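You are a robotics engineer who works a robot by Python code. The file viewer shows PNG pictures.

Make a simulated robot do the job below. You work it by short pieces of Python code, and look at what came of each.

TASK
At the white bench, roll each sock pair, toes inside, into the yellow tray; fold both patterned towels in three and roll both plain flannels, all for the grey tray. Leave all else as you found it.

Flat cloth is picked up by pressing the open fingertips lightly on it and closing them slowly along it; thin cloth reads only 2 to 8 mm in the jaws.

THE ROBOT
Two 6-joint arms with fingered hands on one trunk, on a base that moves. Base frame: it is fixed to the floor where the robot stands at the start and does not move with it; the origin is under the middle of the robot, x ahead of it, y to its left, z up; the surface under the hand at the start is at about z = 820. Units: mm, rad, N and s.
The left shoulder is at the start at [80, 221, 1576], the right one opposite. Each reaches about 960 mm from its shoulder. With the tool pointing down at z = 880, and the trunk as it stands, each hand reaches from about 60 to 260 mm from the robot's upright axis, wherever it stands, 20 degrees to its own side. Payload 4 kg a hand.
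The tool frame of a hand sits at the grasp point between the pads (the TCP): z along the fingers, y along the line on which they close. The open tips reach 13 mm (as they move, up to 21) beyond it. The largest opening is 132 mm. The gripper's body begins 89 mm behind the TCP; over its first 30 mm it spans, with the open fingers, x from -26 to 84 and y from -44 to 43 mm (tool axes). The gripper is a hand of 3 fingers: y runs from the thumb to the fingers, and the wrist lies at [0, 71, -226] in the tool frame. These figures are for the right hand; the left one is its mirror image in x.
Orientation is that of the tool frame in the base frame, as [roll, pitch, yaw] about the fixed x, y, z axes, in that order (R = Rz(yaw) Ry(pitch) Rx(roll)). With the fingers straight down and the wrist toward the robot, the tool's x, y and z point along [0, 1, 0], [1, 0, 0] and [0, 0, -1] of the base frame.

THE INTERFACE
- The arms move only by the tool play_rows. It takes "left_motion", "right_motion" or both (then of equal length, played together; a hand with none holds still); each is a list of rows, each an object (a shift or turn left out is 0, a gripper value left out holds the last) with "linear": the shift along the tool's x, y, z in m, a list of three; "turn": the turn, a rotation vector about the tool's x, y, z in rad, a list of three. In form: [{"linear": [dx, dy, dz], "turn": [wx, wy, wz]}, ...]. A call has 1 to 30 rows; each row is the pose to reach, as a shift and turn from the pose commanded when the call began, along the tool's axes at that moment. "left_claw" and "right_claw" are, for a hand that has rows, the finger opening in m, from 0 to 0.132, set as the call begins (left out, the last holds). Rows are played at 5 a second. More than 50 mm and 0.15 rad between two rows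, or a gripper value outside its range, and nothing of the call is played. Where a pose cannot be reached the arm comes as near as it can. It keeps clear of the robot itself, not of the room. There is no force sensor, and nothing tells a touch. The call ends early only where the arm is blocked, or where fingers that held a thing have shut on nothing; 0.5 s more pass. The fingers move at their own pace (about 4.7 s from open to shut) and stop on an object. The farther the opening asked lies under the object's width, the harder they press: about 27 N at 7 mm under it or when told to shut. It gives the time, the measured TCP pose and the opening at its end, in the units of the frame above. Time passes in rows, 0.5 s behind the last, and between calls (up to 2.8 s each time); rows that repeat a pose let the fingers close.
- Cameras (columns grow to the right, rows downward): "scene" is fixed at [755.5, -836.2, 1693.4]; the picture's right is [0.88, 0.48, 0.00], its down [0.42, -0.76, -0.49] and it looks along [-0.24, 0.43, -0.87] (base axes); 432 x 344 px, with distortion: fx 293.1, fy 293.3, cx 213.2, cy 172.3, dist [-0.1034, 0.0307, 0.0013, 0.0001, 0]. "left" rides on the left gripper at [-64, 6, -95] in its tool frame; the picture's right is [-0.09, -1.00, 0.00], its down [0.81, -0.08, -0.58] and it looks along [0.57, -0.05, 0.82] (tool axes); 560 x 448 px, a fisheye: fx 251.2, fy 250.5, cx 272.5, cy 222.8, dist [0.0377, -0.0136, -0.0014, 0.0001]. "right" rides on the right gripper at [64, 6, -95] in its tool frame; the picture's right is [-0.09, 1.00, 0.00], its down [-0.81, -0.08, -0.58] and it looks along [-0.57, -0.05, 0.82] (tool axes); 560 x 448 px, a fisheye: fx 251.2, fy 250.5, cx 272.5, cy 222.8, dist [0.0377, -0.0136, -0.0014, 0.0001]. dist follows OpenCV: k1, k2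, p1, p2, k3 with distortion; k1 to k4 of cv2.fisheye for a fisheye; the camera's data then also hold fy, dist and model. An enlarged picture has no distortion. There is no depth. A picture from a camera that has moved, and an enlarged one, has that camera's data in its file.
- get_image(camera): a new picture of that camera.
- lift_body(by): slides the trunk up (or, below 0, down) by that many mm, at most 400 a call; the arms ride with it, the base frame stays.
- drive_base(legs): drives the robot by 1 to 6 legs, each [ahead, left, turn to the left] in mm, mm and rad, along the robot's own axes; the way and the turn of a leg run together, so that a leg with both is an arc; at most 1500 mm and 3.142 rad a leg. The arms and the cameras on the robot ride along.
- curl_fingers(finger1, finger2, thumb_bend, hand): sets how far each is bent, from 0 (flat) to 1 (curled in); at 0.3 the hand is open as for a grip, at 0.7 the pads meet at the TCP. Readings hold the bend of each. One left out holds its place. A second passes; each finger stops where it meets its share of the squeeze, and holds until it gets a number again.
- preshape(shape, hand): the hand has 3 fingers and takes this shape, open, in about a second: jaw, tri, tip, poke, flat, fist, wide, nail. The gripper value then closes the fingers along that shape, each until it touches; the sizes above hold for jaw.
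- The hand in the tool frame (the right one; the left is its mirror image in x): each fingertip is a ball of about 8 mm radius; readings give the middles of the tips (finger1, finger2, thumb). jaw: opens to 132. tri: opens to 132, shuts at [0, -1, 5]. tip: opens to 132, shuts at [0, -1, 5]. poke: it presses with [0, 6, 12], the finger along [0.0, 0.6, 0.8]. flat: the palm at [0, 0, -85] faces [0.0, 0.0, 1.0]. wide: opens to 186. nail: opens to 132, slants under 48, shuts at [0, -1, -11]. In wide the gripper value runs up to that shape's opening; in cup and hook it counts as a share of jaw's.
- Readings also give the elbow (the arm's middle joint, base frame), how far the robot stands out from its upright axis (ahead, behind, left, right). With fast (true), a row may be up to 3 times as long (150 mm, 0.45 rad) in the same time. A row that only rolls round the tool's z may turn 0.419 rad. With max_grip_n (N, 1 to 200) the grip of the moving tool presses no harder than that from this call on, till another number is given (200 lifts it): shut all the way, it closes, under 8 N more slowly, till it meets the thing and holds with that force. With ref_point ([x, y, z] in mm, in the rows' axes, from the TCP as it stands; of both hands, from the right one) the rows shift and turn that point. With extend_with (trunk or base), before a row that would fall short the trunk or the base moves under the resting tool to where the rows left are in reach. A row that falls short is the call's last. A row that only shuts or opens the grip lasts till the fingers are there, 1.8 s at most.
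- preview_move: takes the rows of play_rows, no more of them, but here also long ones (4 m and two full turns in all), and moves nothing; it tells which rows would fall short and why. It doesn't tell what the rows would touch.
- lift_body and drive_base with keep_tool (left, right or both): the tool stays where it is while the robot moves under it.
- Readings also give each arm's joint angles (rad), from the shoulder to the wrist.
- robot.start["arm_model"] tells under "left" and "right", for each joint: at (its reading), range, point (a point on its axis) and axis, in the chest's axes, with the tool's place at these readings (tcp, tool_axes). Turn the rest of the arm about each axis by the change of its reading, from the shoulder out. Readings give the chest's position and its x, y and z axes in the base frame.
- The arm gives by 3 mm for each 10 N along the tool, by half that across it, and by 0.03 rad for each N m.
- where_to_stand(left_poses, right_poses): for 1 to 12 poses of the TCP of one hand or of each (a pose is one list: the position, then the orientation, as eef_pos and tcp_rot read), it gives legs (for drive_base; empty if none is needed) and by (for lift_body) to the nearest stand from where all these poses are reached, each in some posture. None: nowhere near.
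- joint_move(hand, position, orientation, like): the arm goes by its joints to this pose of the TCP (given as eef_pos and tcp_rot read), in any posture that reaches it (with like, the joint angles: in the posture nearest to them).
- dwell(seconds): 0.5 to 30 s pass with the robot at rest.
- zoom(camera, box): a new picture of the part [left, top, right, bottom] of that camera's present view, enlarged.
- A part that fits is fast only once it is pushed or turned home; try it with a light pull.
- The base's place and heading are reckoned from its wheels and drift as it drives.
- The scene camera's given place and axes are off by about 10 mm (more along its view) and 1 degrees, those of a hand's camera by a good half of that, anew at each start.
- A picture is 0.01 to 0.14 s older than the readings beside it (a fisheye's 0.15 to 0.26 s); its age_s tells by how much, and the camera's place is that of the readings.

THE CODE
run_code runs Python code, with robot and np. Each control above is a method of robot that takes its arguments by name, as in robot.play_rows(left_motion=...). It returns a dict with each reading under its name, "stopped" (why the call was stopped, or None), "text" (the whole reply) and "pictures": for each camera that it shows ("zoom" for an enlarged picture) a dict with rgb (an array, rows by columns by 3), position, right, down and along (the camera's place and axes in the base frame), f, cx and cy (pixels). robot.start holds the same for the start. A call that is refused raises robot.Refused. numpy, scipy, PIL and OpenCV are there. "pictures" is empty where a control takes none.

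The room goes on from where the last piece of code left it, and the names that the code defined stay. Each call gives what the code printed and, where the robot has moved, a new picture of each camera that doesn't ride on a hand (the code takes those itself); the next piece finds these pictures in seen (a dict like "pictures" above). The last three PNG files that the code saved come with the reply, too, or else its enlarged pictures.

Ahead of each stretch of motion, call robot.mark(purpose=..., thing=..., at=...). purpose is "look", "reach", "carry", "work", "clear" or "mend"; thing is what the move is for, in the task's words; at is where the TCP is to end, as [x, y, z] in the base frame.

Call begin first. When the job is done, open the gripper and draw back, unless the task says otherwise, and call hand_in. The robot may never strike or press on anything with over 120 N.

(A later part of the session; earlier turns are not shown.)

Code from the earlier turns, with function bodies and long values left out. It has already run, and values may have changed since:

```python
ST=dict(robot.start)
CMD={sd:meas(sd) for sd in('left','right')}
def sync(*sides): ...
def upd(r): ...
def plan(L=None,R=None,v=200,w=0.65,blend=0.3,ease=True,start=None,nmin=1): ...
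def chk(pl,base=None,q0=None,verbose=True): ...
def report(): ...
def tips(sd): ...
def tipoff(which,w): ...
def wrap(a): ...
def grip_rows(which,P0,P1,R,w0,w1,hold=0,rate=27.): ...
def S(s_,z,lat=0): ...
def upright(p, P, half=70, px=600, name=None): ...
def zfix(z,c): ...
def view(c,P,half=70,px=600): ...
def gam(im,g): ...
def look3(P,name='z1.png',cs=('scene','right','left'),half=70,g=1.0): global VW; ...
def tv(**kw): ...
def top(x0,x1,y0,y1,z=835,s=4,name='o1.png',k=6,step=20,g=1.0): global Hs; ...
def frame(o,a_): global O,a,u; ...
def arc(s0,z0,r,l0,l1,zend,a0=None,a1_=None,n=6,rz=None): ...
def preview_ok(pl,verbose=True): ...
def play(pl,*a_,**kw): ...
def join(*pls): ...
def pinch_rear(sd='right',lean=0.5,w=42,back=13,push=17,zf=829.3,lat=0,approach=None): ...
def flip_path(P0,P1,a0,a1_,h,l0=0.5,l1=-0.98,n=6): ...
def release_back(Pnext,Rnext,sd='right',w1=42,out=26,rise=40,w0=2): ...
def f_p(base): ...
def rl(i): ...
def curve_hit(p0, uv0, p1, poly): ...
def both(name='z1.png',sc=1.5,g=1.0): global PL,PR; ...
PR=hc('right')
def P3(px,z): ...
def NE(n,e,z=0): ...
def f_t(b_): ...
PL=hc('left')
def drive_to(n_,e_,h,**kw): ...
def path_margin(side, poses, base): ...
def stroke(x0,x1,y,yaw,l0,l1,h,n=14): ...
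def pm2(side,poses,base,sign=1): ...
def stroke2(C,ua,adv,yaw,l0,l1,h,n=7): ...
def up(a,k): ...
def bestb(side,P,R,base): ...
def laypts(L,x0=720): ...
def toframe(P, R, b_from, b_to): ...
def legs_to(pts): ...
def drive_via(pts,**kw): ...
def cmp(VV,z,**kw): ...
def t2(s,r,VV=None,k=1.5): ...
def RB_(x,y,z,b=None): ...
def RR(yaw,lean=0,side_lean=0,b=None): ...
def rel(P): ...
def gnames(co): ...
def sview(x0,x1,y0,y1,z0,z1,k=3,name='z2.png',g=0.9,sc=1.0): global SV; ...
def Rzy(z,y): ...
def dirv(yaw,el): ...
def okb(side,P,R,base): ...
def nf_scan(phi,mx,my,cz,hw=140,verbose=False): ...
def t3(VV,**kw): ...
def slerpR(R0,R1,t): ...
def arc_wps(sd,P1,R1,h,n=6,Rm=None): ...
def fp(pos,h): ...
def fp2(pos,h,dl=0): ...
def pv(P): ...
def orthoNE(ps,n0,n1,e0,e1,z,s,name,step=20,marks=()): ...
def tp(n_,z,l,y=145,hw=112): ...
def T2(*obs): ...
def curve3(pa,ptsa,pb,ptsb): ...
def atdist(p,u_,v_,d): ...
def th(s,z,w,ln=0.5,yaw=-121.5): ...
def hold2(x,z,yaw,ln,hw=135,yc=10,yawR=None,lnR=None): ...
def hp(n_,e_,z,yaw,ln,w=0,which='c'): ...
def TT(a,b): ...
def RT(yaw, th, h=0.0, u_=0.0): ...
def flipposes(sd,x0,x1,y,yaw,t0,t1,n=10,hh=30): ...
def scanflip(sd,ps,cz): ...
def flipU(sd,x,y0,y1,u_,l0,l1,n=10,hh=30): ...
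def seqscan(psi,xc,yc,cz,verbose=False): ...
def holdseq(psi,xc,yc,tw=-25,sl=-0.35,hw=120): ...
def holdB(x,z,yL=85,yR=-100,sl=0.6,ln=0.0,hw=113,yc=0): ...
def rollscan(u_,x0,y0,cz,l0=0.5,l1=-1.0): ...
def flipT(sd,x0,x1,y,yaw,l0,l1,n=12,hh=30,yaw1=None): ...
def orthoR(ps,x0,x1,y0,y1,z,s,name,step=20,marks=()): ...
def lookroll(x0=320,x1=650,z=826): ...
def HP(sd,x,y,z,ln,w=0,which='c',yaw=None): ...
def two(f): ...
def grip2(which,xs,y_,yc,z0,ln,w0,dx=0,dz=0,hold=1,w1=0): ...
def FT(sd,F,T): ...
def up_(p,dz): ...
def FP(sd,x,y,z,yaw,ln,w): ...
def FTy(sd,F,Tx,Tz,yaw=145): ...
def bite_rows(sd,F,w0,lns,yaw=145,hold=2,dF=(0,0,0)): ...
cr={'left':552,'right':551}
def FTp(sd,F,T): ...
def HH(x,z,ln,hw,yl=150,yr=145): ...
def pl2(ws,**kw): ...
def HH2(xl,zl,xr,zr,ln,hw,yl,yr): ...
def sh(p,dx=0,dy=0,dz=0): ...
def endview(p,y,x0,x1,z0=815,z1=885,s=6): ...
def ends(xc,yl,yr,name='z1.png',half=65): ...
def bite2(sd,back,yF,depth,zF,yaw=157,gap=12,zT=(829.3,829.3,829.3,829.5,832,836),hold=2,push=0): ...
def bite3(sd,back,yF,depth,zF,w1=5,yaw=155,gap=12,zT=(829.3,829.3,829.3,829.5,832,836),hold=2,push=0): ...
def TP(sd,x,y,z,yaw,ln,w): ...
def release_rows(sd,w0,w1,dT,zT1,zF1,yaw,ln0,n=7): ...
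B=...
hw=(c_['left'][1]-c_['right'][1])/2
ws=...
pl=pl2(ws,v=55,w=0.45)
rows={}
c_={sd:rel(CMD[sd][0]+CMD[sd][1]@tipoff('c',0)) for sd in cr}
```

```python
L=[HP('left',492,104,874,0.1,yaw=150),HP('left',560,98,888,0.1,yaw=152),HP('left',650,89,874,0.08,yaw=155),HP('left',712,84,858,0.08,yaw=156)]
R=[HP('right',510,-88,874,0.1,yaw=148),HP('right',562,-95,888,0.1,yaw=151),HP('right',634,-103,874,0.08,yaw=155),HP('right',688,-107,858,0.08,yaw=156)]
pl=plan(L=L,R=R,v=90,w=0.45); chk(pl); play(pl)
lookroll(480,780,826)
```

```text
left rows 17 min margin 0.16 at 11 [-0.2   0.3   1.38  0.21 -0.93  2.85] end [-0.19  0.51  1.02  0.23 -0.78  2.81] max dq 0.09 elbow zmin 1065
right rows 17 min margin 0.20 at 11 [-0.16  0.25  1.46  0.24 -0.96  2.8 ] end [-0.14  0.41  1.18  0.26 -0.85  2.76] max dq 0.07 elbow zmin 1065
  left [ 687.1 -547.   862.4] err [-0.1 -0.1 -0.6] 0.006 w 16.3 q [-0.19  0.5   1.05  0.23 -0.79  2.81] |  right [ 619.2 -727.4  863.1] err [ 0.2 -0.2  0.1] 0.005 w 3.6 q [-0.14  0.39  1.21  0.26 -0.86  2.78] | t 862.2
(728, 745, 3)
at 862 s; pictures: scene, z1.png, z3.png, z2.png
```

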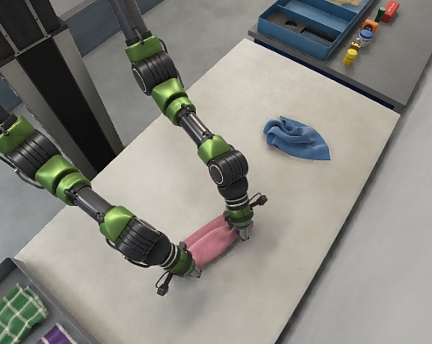

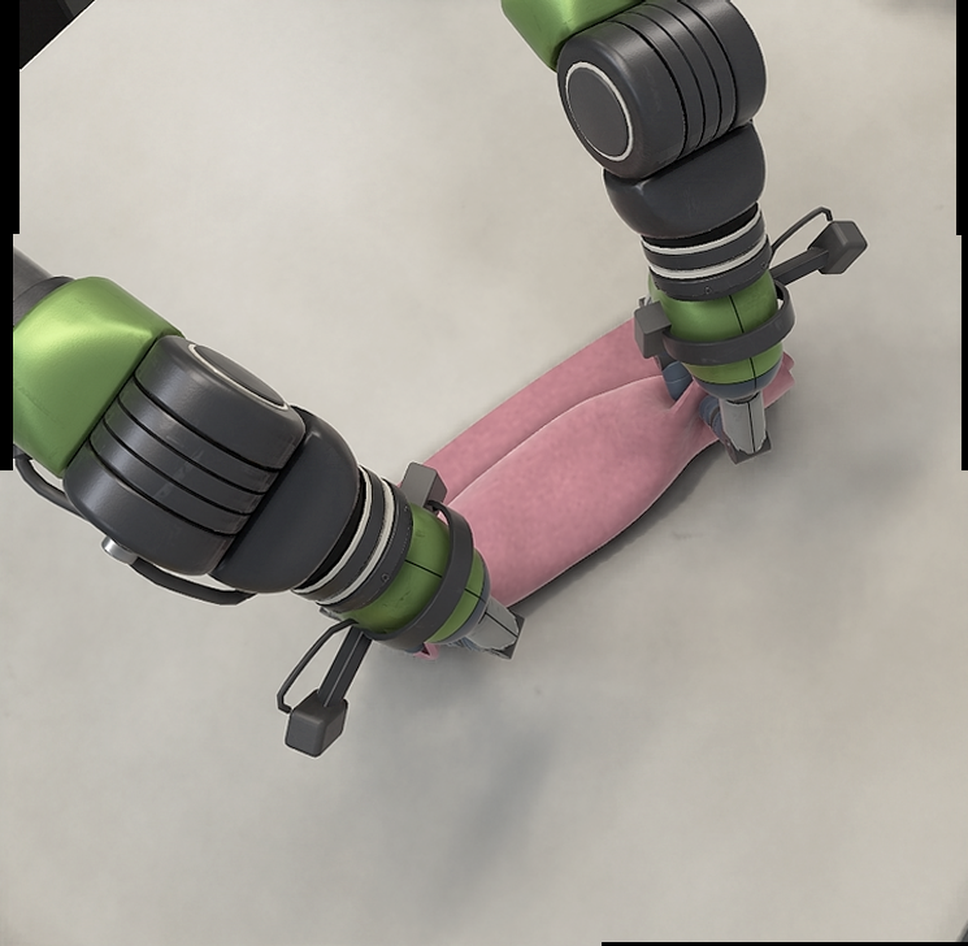

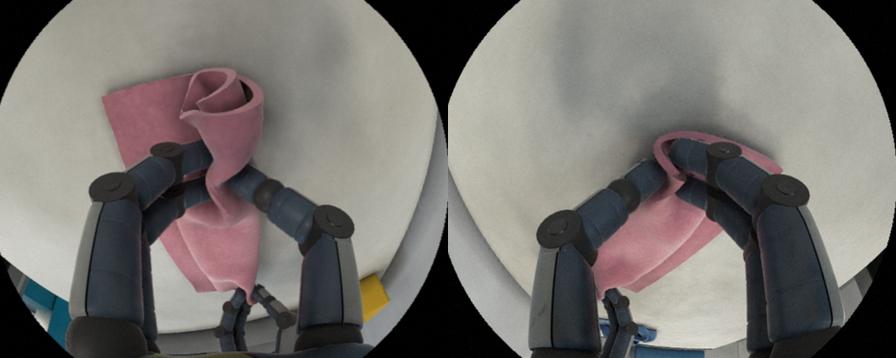

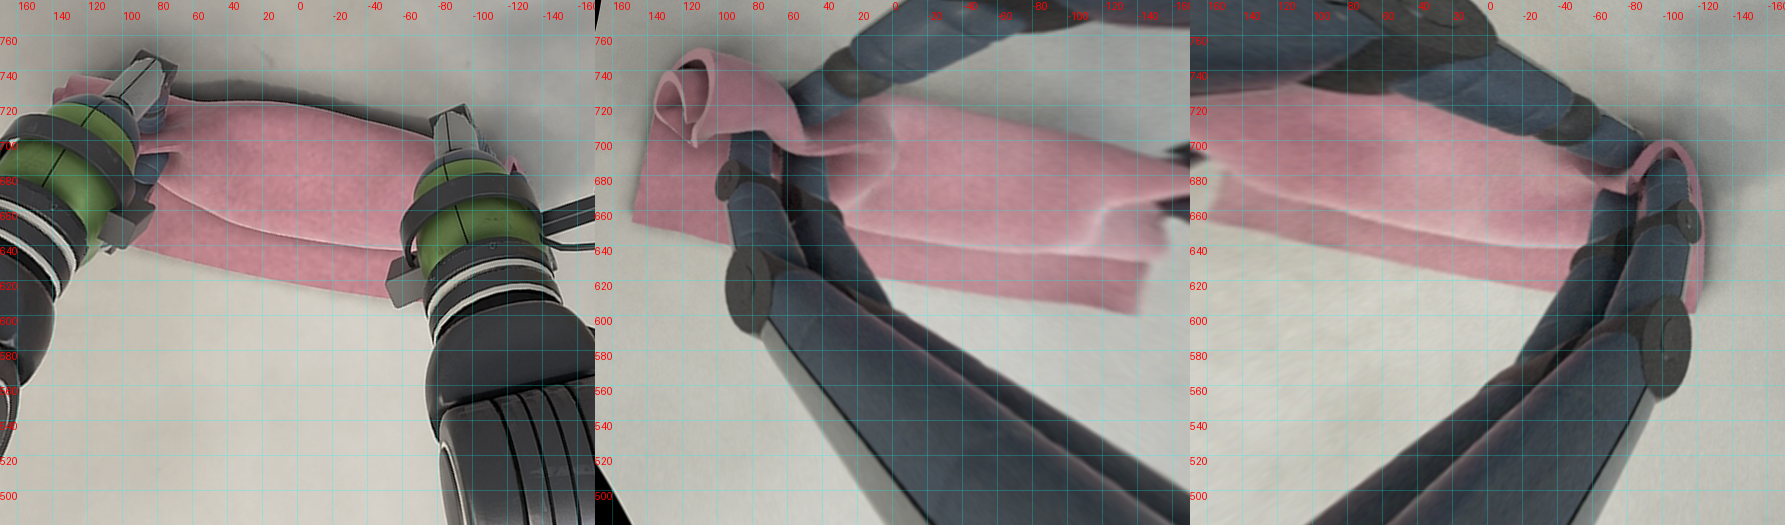

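```python
robot.mark(purpose='mend',thing='pink flannel',at=list(map(float,RB_(715,-12,855))))
pl=plan(L=[HP('left',712,86,854,0.1,yaw=155)],R=[HP('right',722,-109,854,0.15,yaw=155)],v=60,w=0.45); chk(pl); play(pl)
r=upd(robot.drive_base(legs=[[110,0,0]],keep_tool='both')); sync(); report(); print(r['stopped'],ST['robot x, y, heading'],ST['chest position'])
c_={sd:rel(CMD[sd][0]+CMD[sd][1]@tipoff('c',0)) for sd in cr}; print(c_)
c0=dict(CMD)
pl=plan(**two(lambda sd,s_:[sh(c0[sd],4,0,0),sh(c0[sd],8,0,6),sh(c0[sd],4,0,38)]),v=28,w=0.45); chk(pl); play(pl,lc=50,rc=50)
lookroll(430,700,826)
```

```text
left rows 6 min margin 0.19 at 0 [-0.19  0.5   1.04  0.23 -0.78  2.81] end [-0.18  0.49  1.04  0.26 -0.76  2.77] max dq 0.01 elbow zmin 1129
right rows 6 min margin 0.24 at 0 [-0.14  0.41  1.18  0.27 -0.85  2.76] end [-0.12  0.47  1.05  0.36 -0.73  2.65] max dq 0.04 elbow zmin 1113
  left [ 687.7 -545.5  858.3] err [ 0.1 -0.6 -0.7] 0.005 w 16.3 q [-0.19  0.49  1.05  0.26 -0.77  2.77] |  right [ 651.7 -737.1  859. ] err [0.5 0.1 0.1] 0.006 w 3.6 q [-0.11  0.46  1.08  0.35 -0.74  2.67] | t 863.8
  left [ 689.7 -545.7  858.9] err [0. 0. 0.] 0.000 w 16.3 q [-0.23  0.16  1.52  0.19 -0.9   2.88] |  right [ 653.2 -737.1  859. ] err [0. 0. 0.] 0.000 w 3.6 q [-0.14  0.13  1.54  0.28 -0.86  2.77] | t 866.7
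None [86.8, -486.6, -0.23] [94.6, -486.6, 1442.4]
{'left': array([600.92786264,  79.69887823, 853.9228275 ]), 'right': array([ 609.27518456, -114.45294625,  854.05736314])}
left rows 11 min margin 0.10 at 10 [-0.24  0.19  1.59  0.18 -1.    2.9 ] end [-0.24  0.19  1.59  0.18 -1.    2.9 ] max dq 0.02 elbow zmin 1080
right rows 11 min margin 0.21 at 10 [-0.13  0.15  1.62  0.27 -0.96  2.79] end [-0.13  0.15  1.62  0.27 -0.96  2.79] max dq 0.02 elbow zmin 1077
  left [ 693.2 -546.7  896.7] err [-0.4 -0.1 -0.2] 0.003 w 50.6 q [-0.23  0.18  1.61  0.18 -1.01  2.9 ] |  right [ 656.9 -738.1  897. ] err [-0.2 -0.1  0. ] 0.000 w 49.9 q [-0.14  0.15  1.63  0.26 -0.96  2.8 ] | t 869.9
(720, 714, 3)
at 870 s; pictures: scene, z1.png, z3.png, z2.png
```

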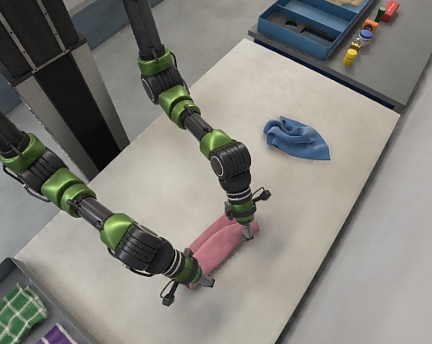

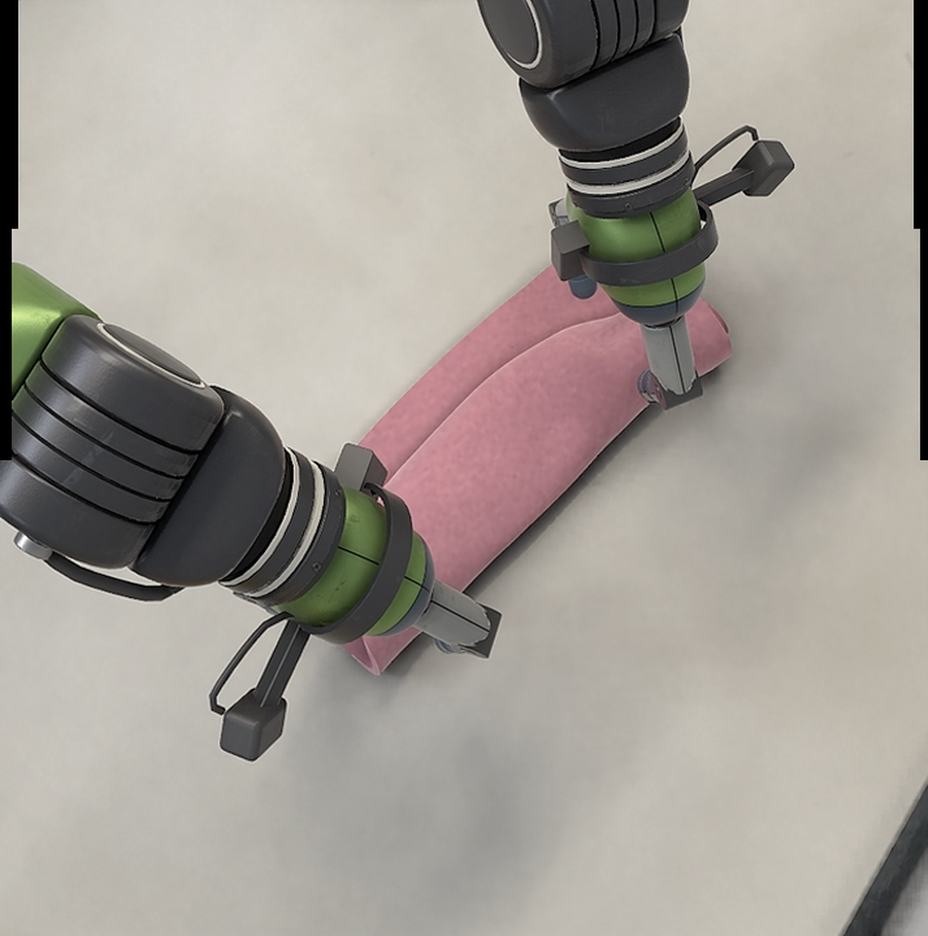

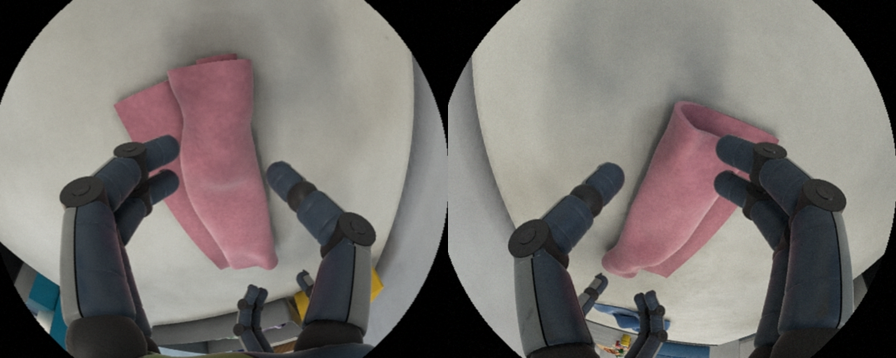

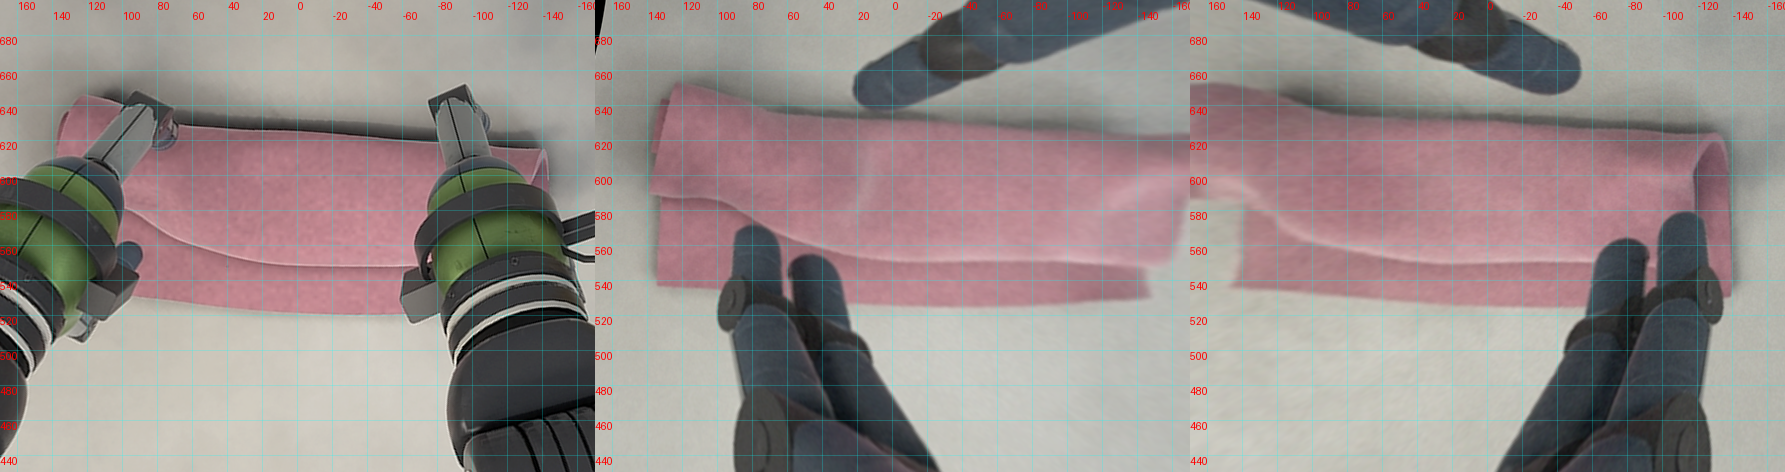

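```python
YC=0
rows={}; app={}
for sd,(Tx,Ty,yw) in {'left':(595,68,152),'right':(579,86,152)}.items():
    rr=[]; n=5
    for i in range(0,n+1):
        f=i/n; w=30+(3-30)*f; zt=846-2*f; zf=np.interp(f,[0,0.6,1],[835.5,836,842])
        rr.append(TP(sd,Tx-2*f,Ty,zt,yw,np.arcsin((zt-zf)/(w+16.5)),w))
    app[sd]=rr[0]; rows[sd]=rr[1:]+[rr[-1]]*2
robot.mark(purpose='mend',thing='pink flannel',at=list(map(float,RB_(700,-9,857))))
pl=plan(**two(lambda sd,s_:[sh(app[sd],-2,0,32),app[sd]]),v=60,w=0.45); chk(pl); play(pl,lc=30,rc=30)
play(rows,lc=3,rc=3)
c_={sd:rel(CMD[sd][0]+CMD[sd][1]@tipoff('c',0)) for sd in cr}; print(c_)
yl,yr=c_['left'][1],c_['right'][1]
L=[HP('left',596,yl,872,0.05,yaw=152),HP('left',640,yl,882,0.0,yaw=153),HP('left',690,yl,868,0.0,yaw=154),HP('left',712,yl,851,0.0,yaw=154)]
R=[HP('right',583,yr,872,0.05,yaw=152),HP('right',632,yr,884,0.0,yaw=153),HP('right',684,yr,868,0.0,yaw=154),HP('right',708,yr,851,0.0,yaw=154)]
pl=plan(L=L,R=R,v=80,w=0.45); chk(pl); play(pl)
lookroll(480,760,826)
```

```text
left rows 11 min margin 0.11 at 0 [-0.24  0.18  1.6   0.18 -1.    2.9 ] end [-0.23  0.03  1.59  0.31 -0.74  2.75] max dq 0.04 elbow zmin 1069
right rows 11 min margin 0.21 at 0 [-0.13  0.15  1.62  0.27 -0.96  2.79] end [-0.17 -0.02  1.65  0.37 -0.76  2.67] max dq 0.03 elbow zmin 1066
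  left [ 663.5 -540.5  844.8] err [-0.  -0.3 -0.3] 0.004 w 30.0 q [-0.22  0.03  1.6   0.31 -0.74  2.75] |  right [ 607.5 -708.5  845.5] err [-0.2 -0.1  0.4] 0.004 w 29.8 q [-0.18 -0.03  1.66  0.36 -0.76  2.69] | t 872.7
  left [ 671.8 -548.7  847.6] err [ 0.  -0.1  0.1] 0.004 w 4.3 q [-0.25  0.12  1.53  0.22 -0.88  2.83] |  right [ 618.7 -704.7  847.5] err [-0.1 -0.3  0. ] 0.002 w 6.2 q [-0.21  0.07  1.6   0.26 -0.9   2.78] | t 874.6
{'left': array([584.35973323,  72.66867985, 842.47699578]), 'right': array([568.35973323, -90.62308434, 842.47699578])}
left rows 13 min margin 0.13 at 5 [-0.24  0.32  1.39  0.18 -1.03  2.87] end [-0.21  0.59  0.89  0.22 -0.8   2.8 ] max dq 0.10 elbow zmin 1076
right rows 13 min margin 0.18 at 5 [-0.19  0.28  1.45  0.21 -1.06  2.82] end [-0.17  0.55  0.95  0.25 -0.84  2.75] max dq 0.10 elbow zmin 1072
  left [ 796.  -578.   855.8] err [-0.4  0.1 -0.2] 0.005 w 4.3 q [-0.21  0.57  0.92  0.22 -0.82  2.8 ] |  right [ 755.4 -736.4  855.9] err [ 0.1 -0.3 -0.1] 0.003 w 6.2 q [-0.18  0.54  0.97  0.23 -0.85  2.77] | t 877.7
(719, 739, 3)
at 878 s; pictures: scene, z1.png, z3.png, z2.png
```

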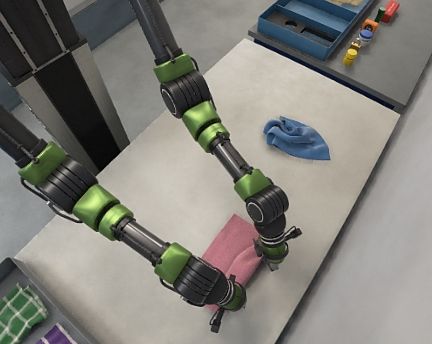

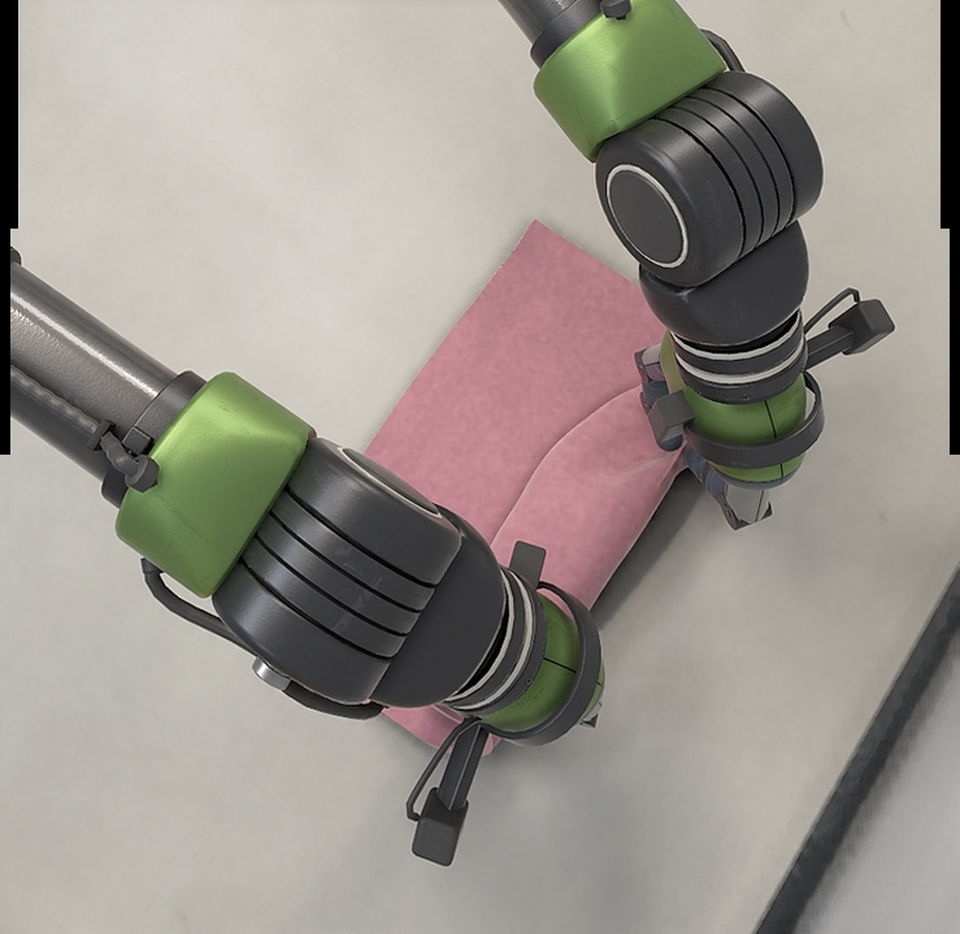

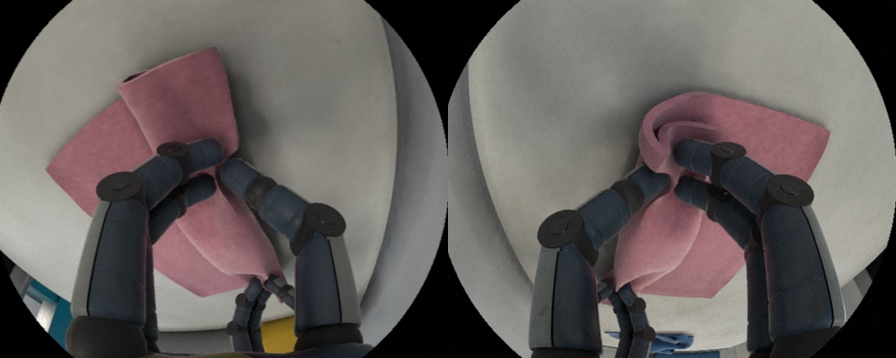

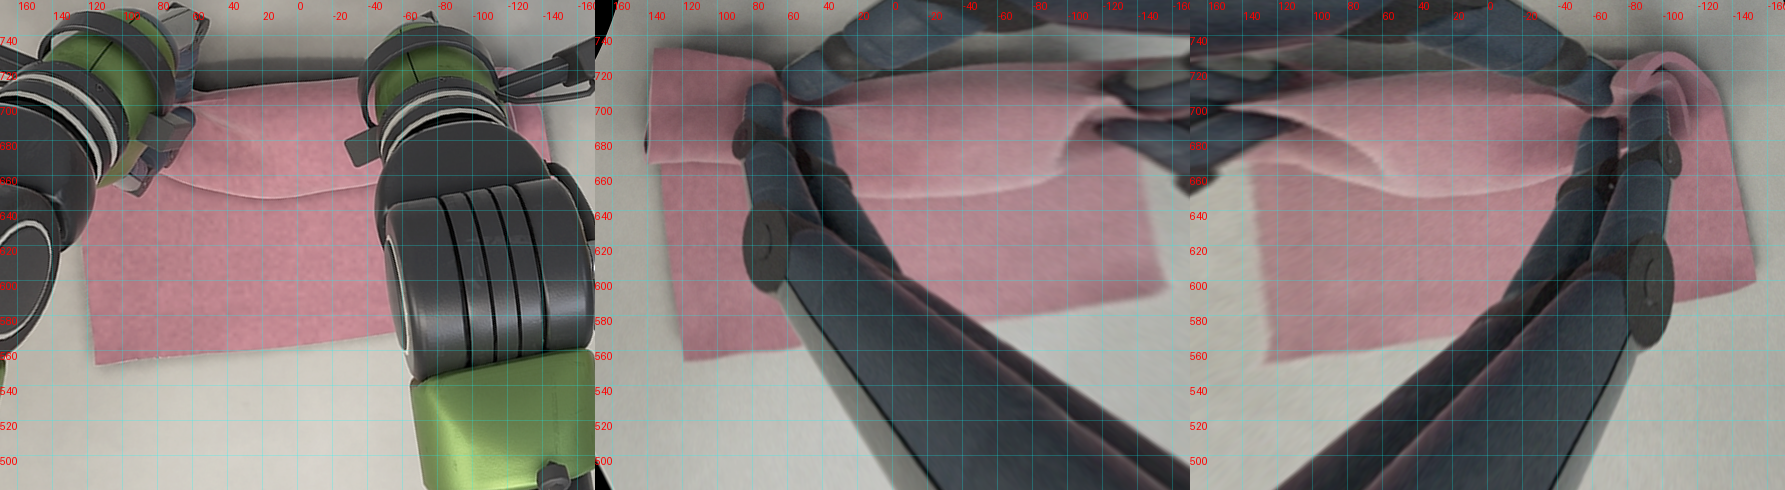

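```python
pl=plan(L=[HP('left',745,yl-8,851,0.08,yaw=154)],R=[HP('right',710,yr-4,851,0.02,yaw=154)],v=50,w=0.45); chk(pl); play(pl)
c0=dict(CMD)
pl=plan(**two(lambda sd,s_:[sh(c0[sd],1,0,1),sh(c0[sd],2,0,8),sh(c0[sd],-8,0,34)]),v=30,w=0.45); chk(pl); play(pl,lc=32,rc=32)
upd(robot.lift_body(by=65)); sync(); print(ST['chest position'])
lookroll(500,780,824)
```

```text
left rows 6 min margin 0.20 at 0 [-0.21  0.59  0.89  0.22 -0.8   2.8 ] end [-0.21  0.66  0.74  0.29 -0.66  2.73] max dq 0.05 elbow zmin 1152
right rows 6 min margin 0.25 at 0 [-0.17  0.55  0.96  0.25 -0.84  2.75] end [-0.16  0.54  0.97  0.26 -0.83  2.74] max dq 0.01 elbow zmin 1140
  left [ 827.  -593.3  855.8] err [ 0.6 -0.2 -0.2] 0.004 w 4.3 q [-0.2   0.65  0.77  0.29 -0.67  2.73] |  right [ 756.6 -740.4  855.9] err [ 0.4  0.1 -0.1] 0.007 w 6.2 q [-0.17  0.54  0.98  0.26 -0.84  2.75] | t 879.8
left rows 9 min margin 0.20 at 8 [-0.21  0.6   0.95  0.24 -0.8   2.8 ] end [-0.21  0.6   0.95  0.24 -0.8   2.8 ] max dq 0.04 elbow zmin 1154
right rows 9 min margin 0.22 at 8 [-0.16  0.49  1.14  0.24 -0.95  2.78] end [-0.16  0.49  1.14  0.24 -0.95  2.78] max dq 0.03 elbow zmin 1131
  left [ 818.1 -591.1  890.2] err [-0.5  0.2  0.2] 0.003 w 32.4 q [-0.2   0.58  0.98  0.24 -0.82  2.79] |  right [ 748.4 -739.1  889.1] err [-0.  -0.4 -0.9] 0.006 w 31.7 q [-0.17  0.5   1.14  0.23 -0.96  2.79] | t 881.9
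[95.8, -486.9, 1507.2]
(704, 743, 3)
at 883 s; pictures: scene, z1.png, z3.png, z2.png
```

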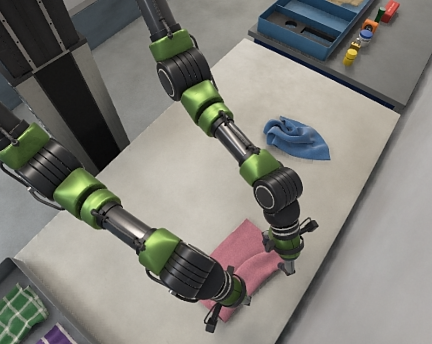

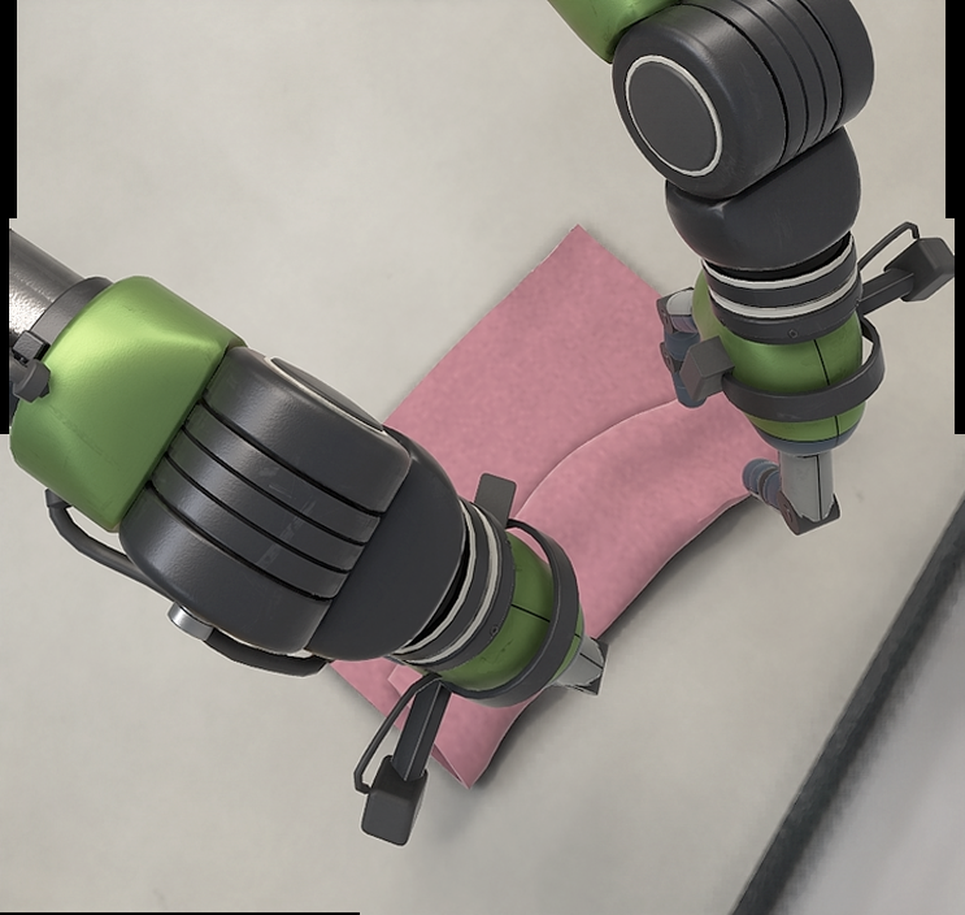

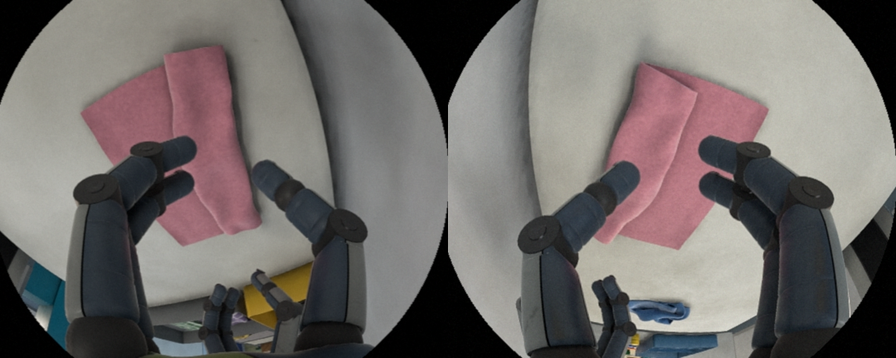

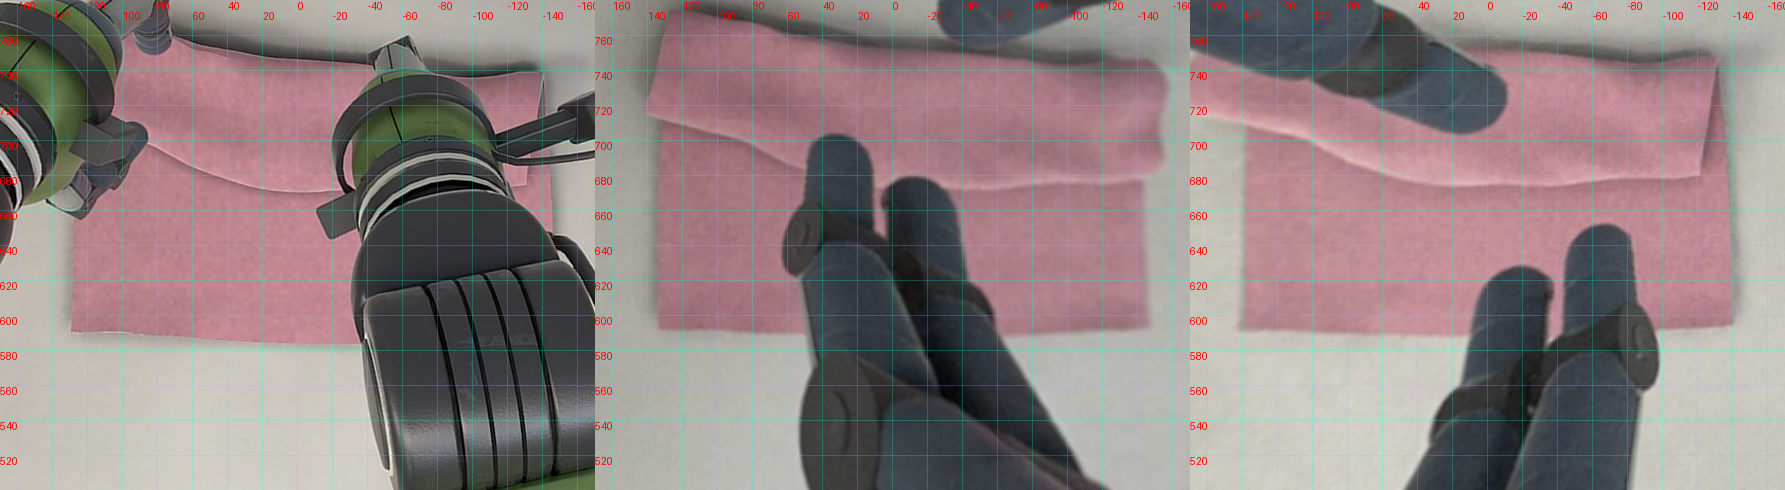

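```python
b=tuple(ST['robot x, y, heading'])
for yaw in (158,161,164,167):
    print(yaw,[round(float(bestb(sd,*HP(sd,630,y_,830,0,yaw=yaw),(*b,1507))),2) for sd,y_ in (('left',108),('right',-115))])
YP=161
PC={'left':(630,107),'right':(631,-114)}
robot.mark(purpose='reach',thing='pink flannel',at=list(map(float,RB_(630,-4,836))))
pl=plan(**two(lambda sd,s_:[HP(sd,PC[sd][0]+12,PC[sd][1]-s_*3,885,0.03,yaw=YP-2),HP(sd,*PC[sd],855,0.0,yaw=YP),HP(sd,*PC[sd],838,0.0,yaw=YP)]),v=110,w=0.5)
chk(pl); play(pl,lc=34,rc=34)
for sd in cr: print(sd, np.round([rel(t) for t in tips(sd)],1))
both('z3.png',0.8); orthoR([PL,PR],560,700,-170,170,824,2.6,'z2.png',step=10)
```

```text
158 [0.18, 0.22]
161 [0.09, 0.12]
164 [-0.0, 0.03]
167 [-0.1, -0.06]
left rows 11 min margin 0.06 at 8 [-0.2   0.31  1.14  0.13 -0.76  2.94] end [-0.2   0.32  1.08  0.13 -0.71  2.94] max dq 0.05 elbow zmin 1162
right rows 11 min margin 0.10 at 8 [-0.16  0.31  1.15  0.16 -0.77  2.9 ] end [-0.16  0.32  1.08  0.16 -0.72  2.89] max dq 0.05 elbow zmin 1161
  left [ 723.9 -526.3  843.8] err [-0.5 -0.4  0.8] 0.002 w 34.3 q [-0.19  0.32  1.1   0.13 -0.72  2.94] |  right [ 676.2 -741.4  843.6] err [ 1.2 -0.   0.6] 0.007 w 33.4 q [-0.17  0.32  1.09  0.17 -0.72  2.89] | t 885.8
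left [[609.1 126.3 838.3]
 [602.8 104.  839.3]
 [654.7  97.9 839.4]]
right [[ 612.6 -133.3  838.6]
 [ 604.8 -110.8  838.3]
 [ 655.6 -105.   839.9]]
at 886 s; pictures: scene, z3.png, z2.png
```

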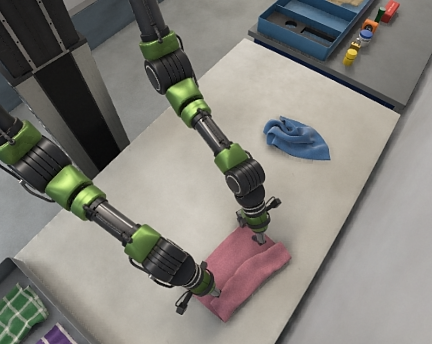

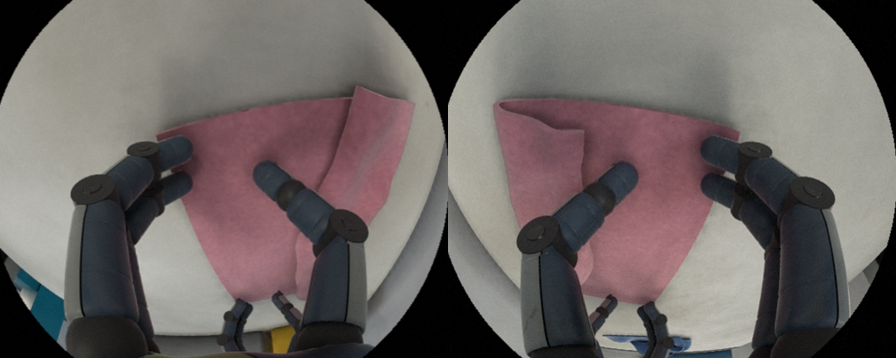

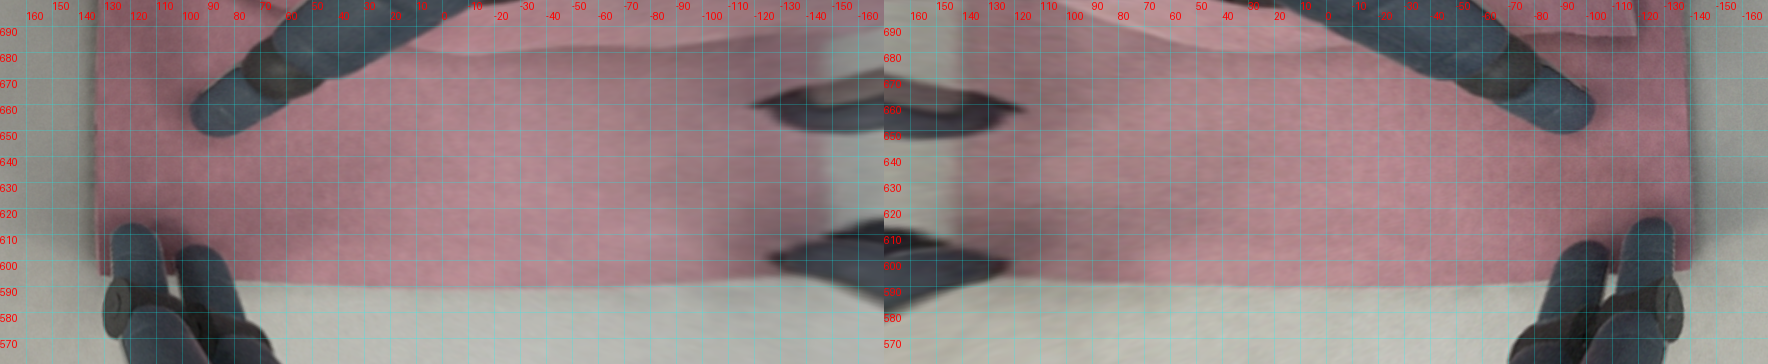

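```python
PC={'left':(632,105.5),'right':(632.5,-112.5)}
rows={sd:[HP(sd,*PC[sd],z_,0,yaw=YP) for z_ in (835,831.5,829.6)] for sd in cr}
play(rows)
for sd in cr: print(sd, np.round([rel(t) for t in tips(sd)],1))
play({sd:[rows[sd][-1]]*8 for sd in cr},lc=0,rc=0)
for sd in cr: print(sd, np.round([rel(t) for t in tips(sd)],1))
look3(RB_(632,-112,832),'z1.png',half=50,g=0.8)
look3(RB_(632,105,832),'z2.png',half=50,g=0.8)
```

```text
left [ 725.6 -527.9  837.4] err [-0.5 -0.   2.8] 0.002 w 34.8 q [-0.19  0.34  1.05  0.13 -0.69  2.93] |  right [ 677.6 -740.4  837.4] err [ 0.7 -0.2  2.8] 0.008 w 33.6 q [-0.17  0.33  1.05  0.17 -0.69  2.88] | t 886.7
left [[611.1 124.9 832.1]
 [605.  102.9 832.9]
 [656.8  96.7 833. ]]
right [[ 613.9 -132.   832.4]
 [ 606.  -109.5  832.1]
 [ 656.8 -103.6  833.7]]
  left [ 725.9 -528.5  837.5] err [-0.2 -0.6  2.9] 0.002 w 1.7 q [-0.19  0.34  1.05  0.14 -0.69  2.93] |  right [ 678.  -740.1  837.2] err [1.1 0.1 2.6] 0.010 w 0.0 q [-0.17  0.33  1.05  0.17 -0.69  2.88] | t 890.5
left [[631.8 117.8 832.5]
 [621.7  96.  832. ]
 [641.8 101.5 833.3]]
right [[ 633.7 -124.   832.1]
 [ 625.1 -102.   831.9]
 [ 641.2 -109.5  832.7]]
at 891 s; pictures: scene, z1.png, z2.png
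```

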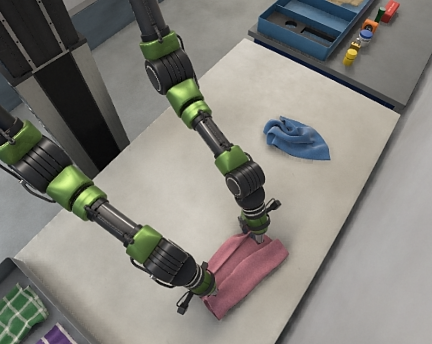

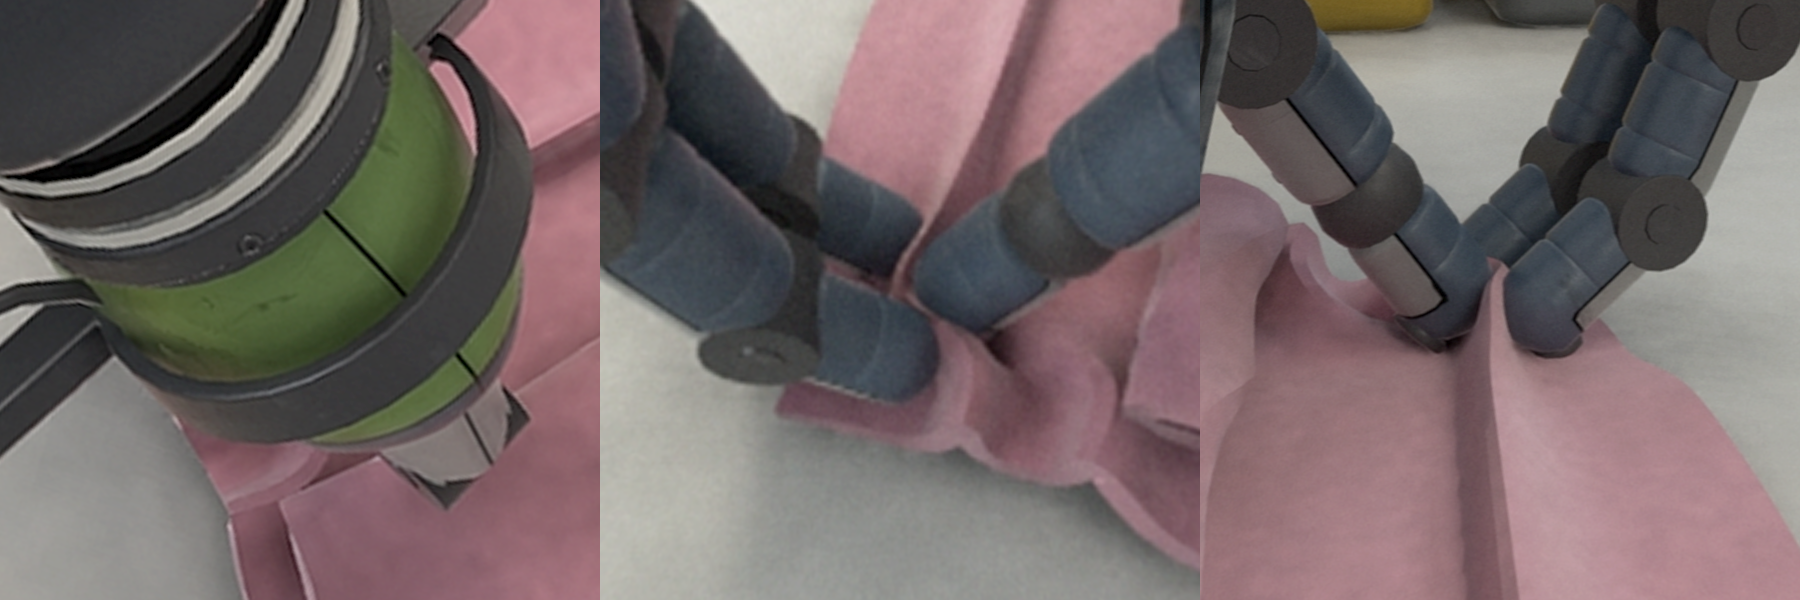

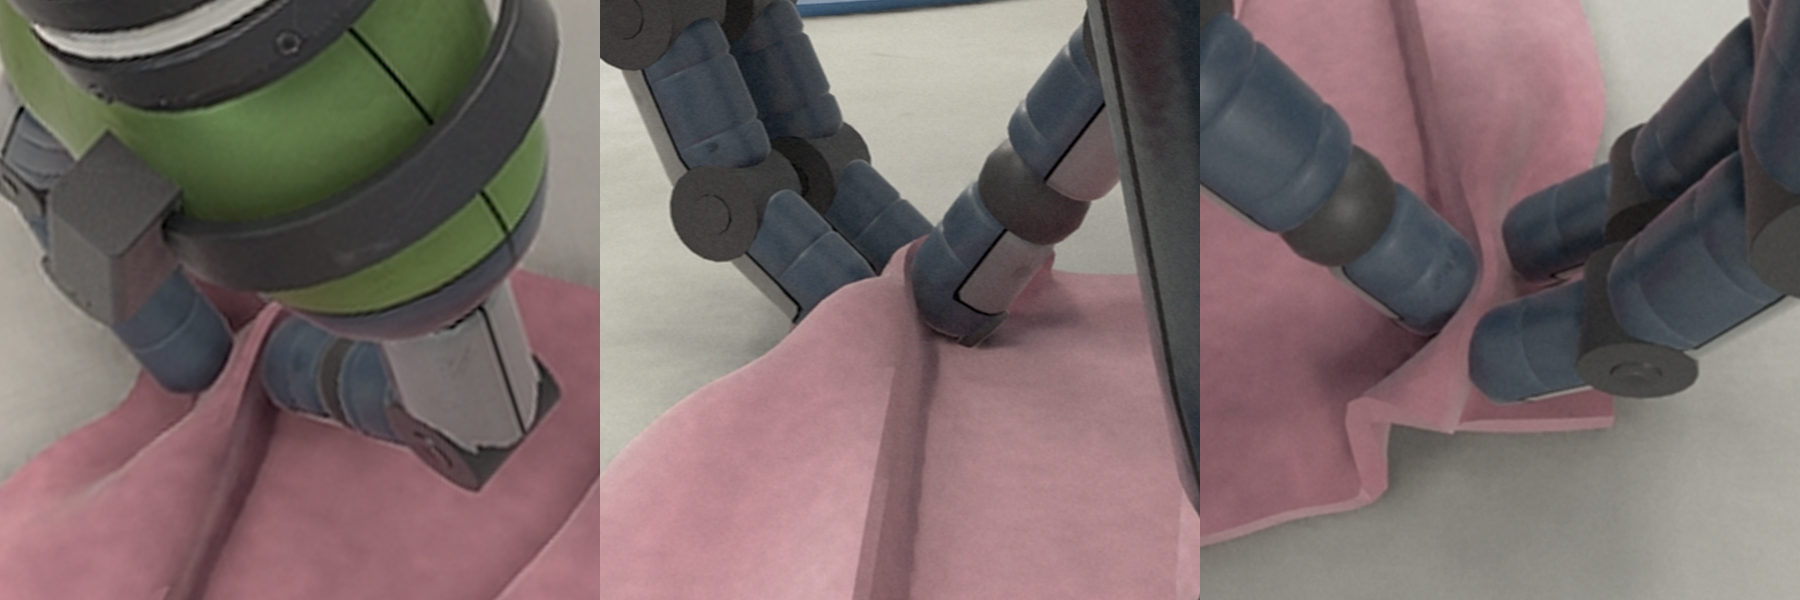

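```python
YC=-3.5
robot.mark(purpose='work',thing='pink flannel',at=list(map(float,RB_(450,0,1088))))
ws=[HH(630,862,0.03,109,160,160),HH(605,940,0.2,109.5,157,157),HH(520,1045,0.4,110,151,151),HH(450,1085,0.5,110,146,146)]
pl=pl2(ws,v=120,w=0.45); chk(pl); play(pl)
C=np.array([RB_(x_,y_,820) for x_ in (400,540) for y_ in (-160,170)])
sview(C[:,0].min(),C[:,0].max(),C[:,1].min(),C[:,1].max(),820,1120,k=4,name='z1.png',g=0.8,sc=1.3); both('z3.png',1.3,0.8)
```

```text
left rows 17 min margin 0.07 at 0 [-0.2   0.34  1.04  0.14 -0.69  2.93] end [-0.1  -0.38  2.38  0.58 -0.94  2.58] max dq 0.13 elbow zmin 1130
right rows 17 min margin 0.12 at 0 [-0.17  0.33  1.05  0.17 -0.7   2.88] end [-0.03 -0.38  2.38  0.65 -0.98  2.52] max dq 0.13 elbow zmin 1130
  left [ 546.5 -484.7 1090.5] err [-1.  -1.1  1.1] 0.003 w 1.4 q [-0.09 -0.38  2.39  0.58 -0.94  2.58] |  right [ 496.1 -701.1 1089. ] err [-0.6 -0.6 -0.4] 0.007 w 0.0 q [-0.04 -0.39  2.38  0.65 -0.96  2.51] | t 894.4
(759, 673, 3)
at 896 s; pictures: scene, z1.png, z3.png
```

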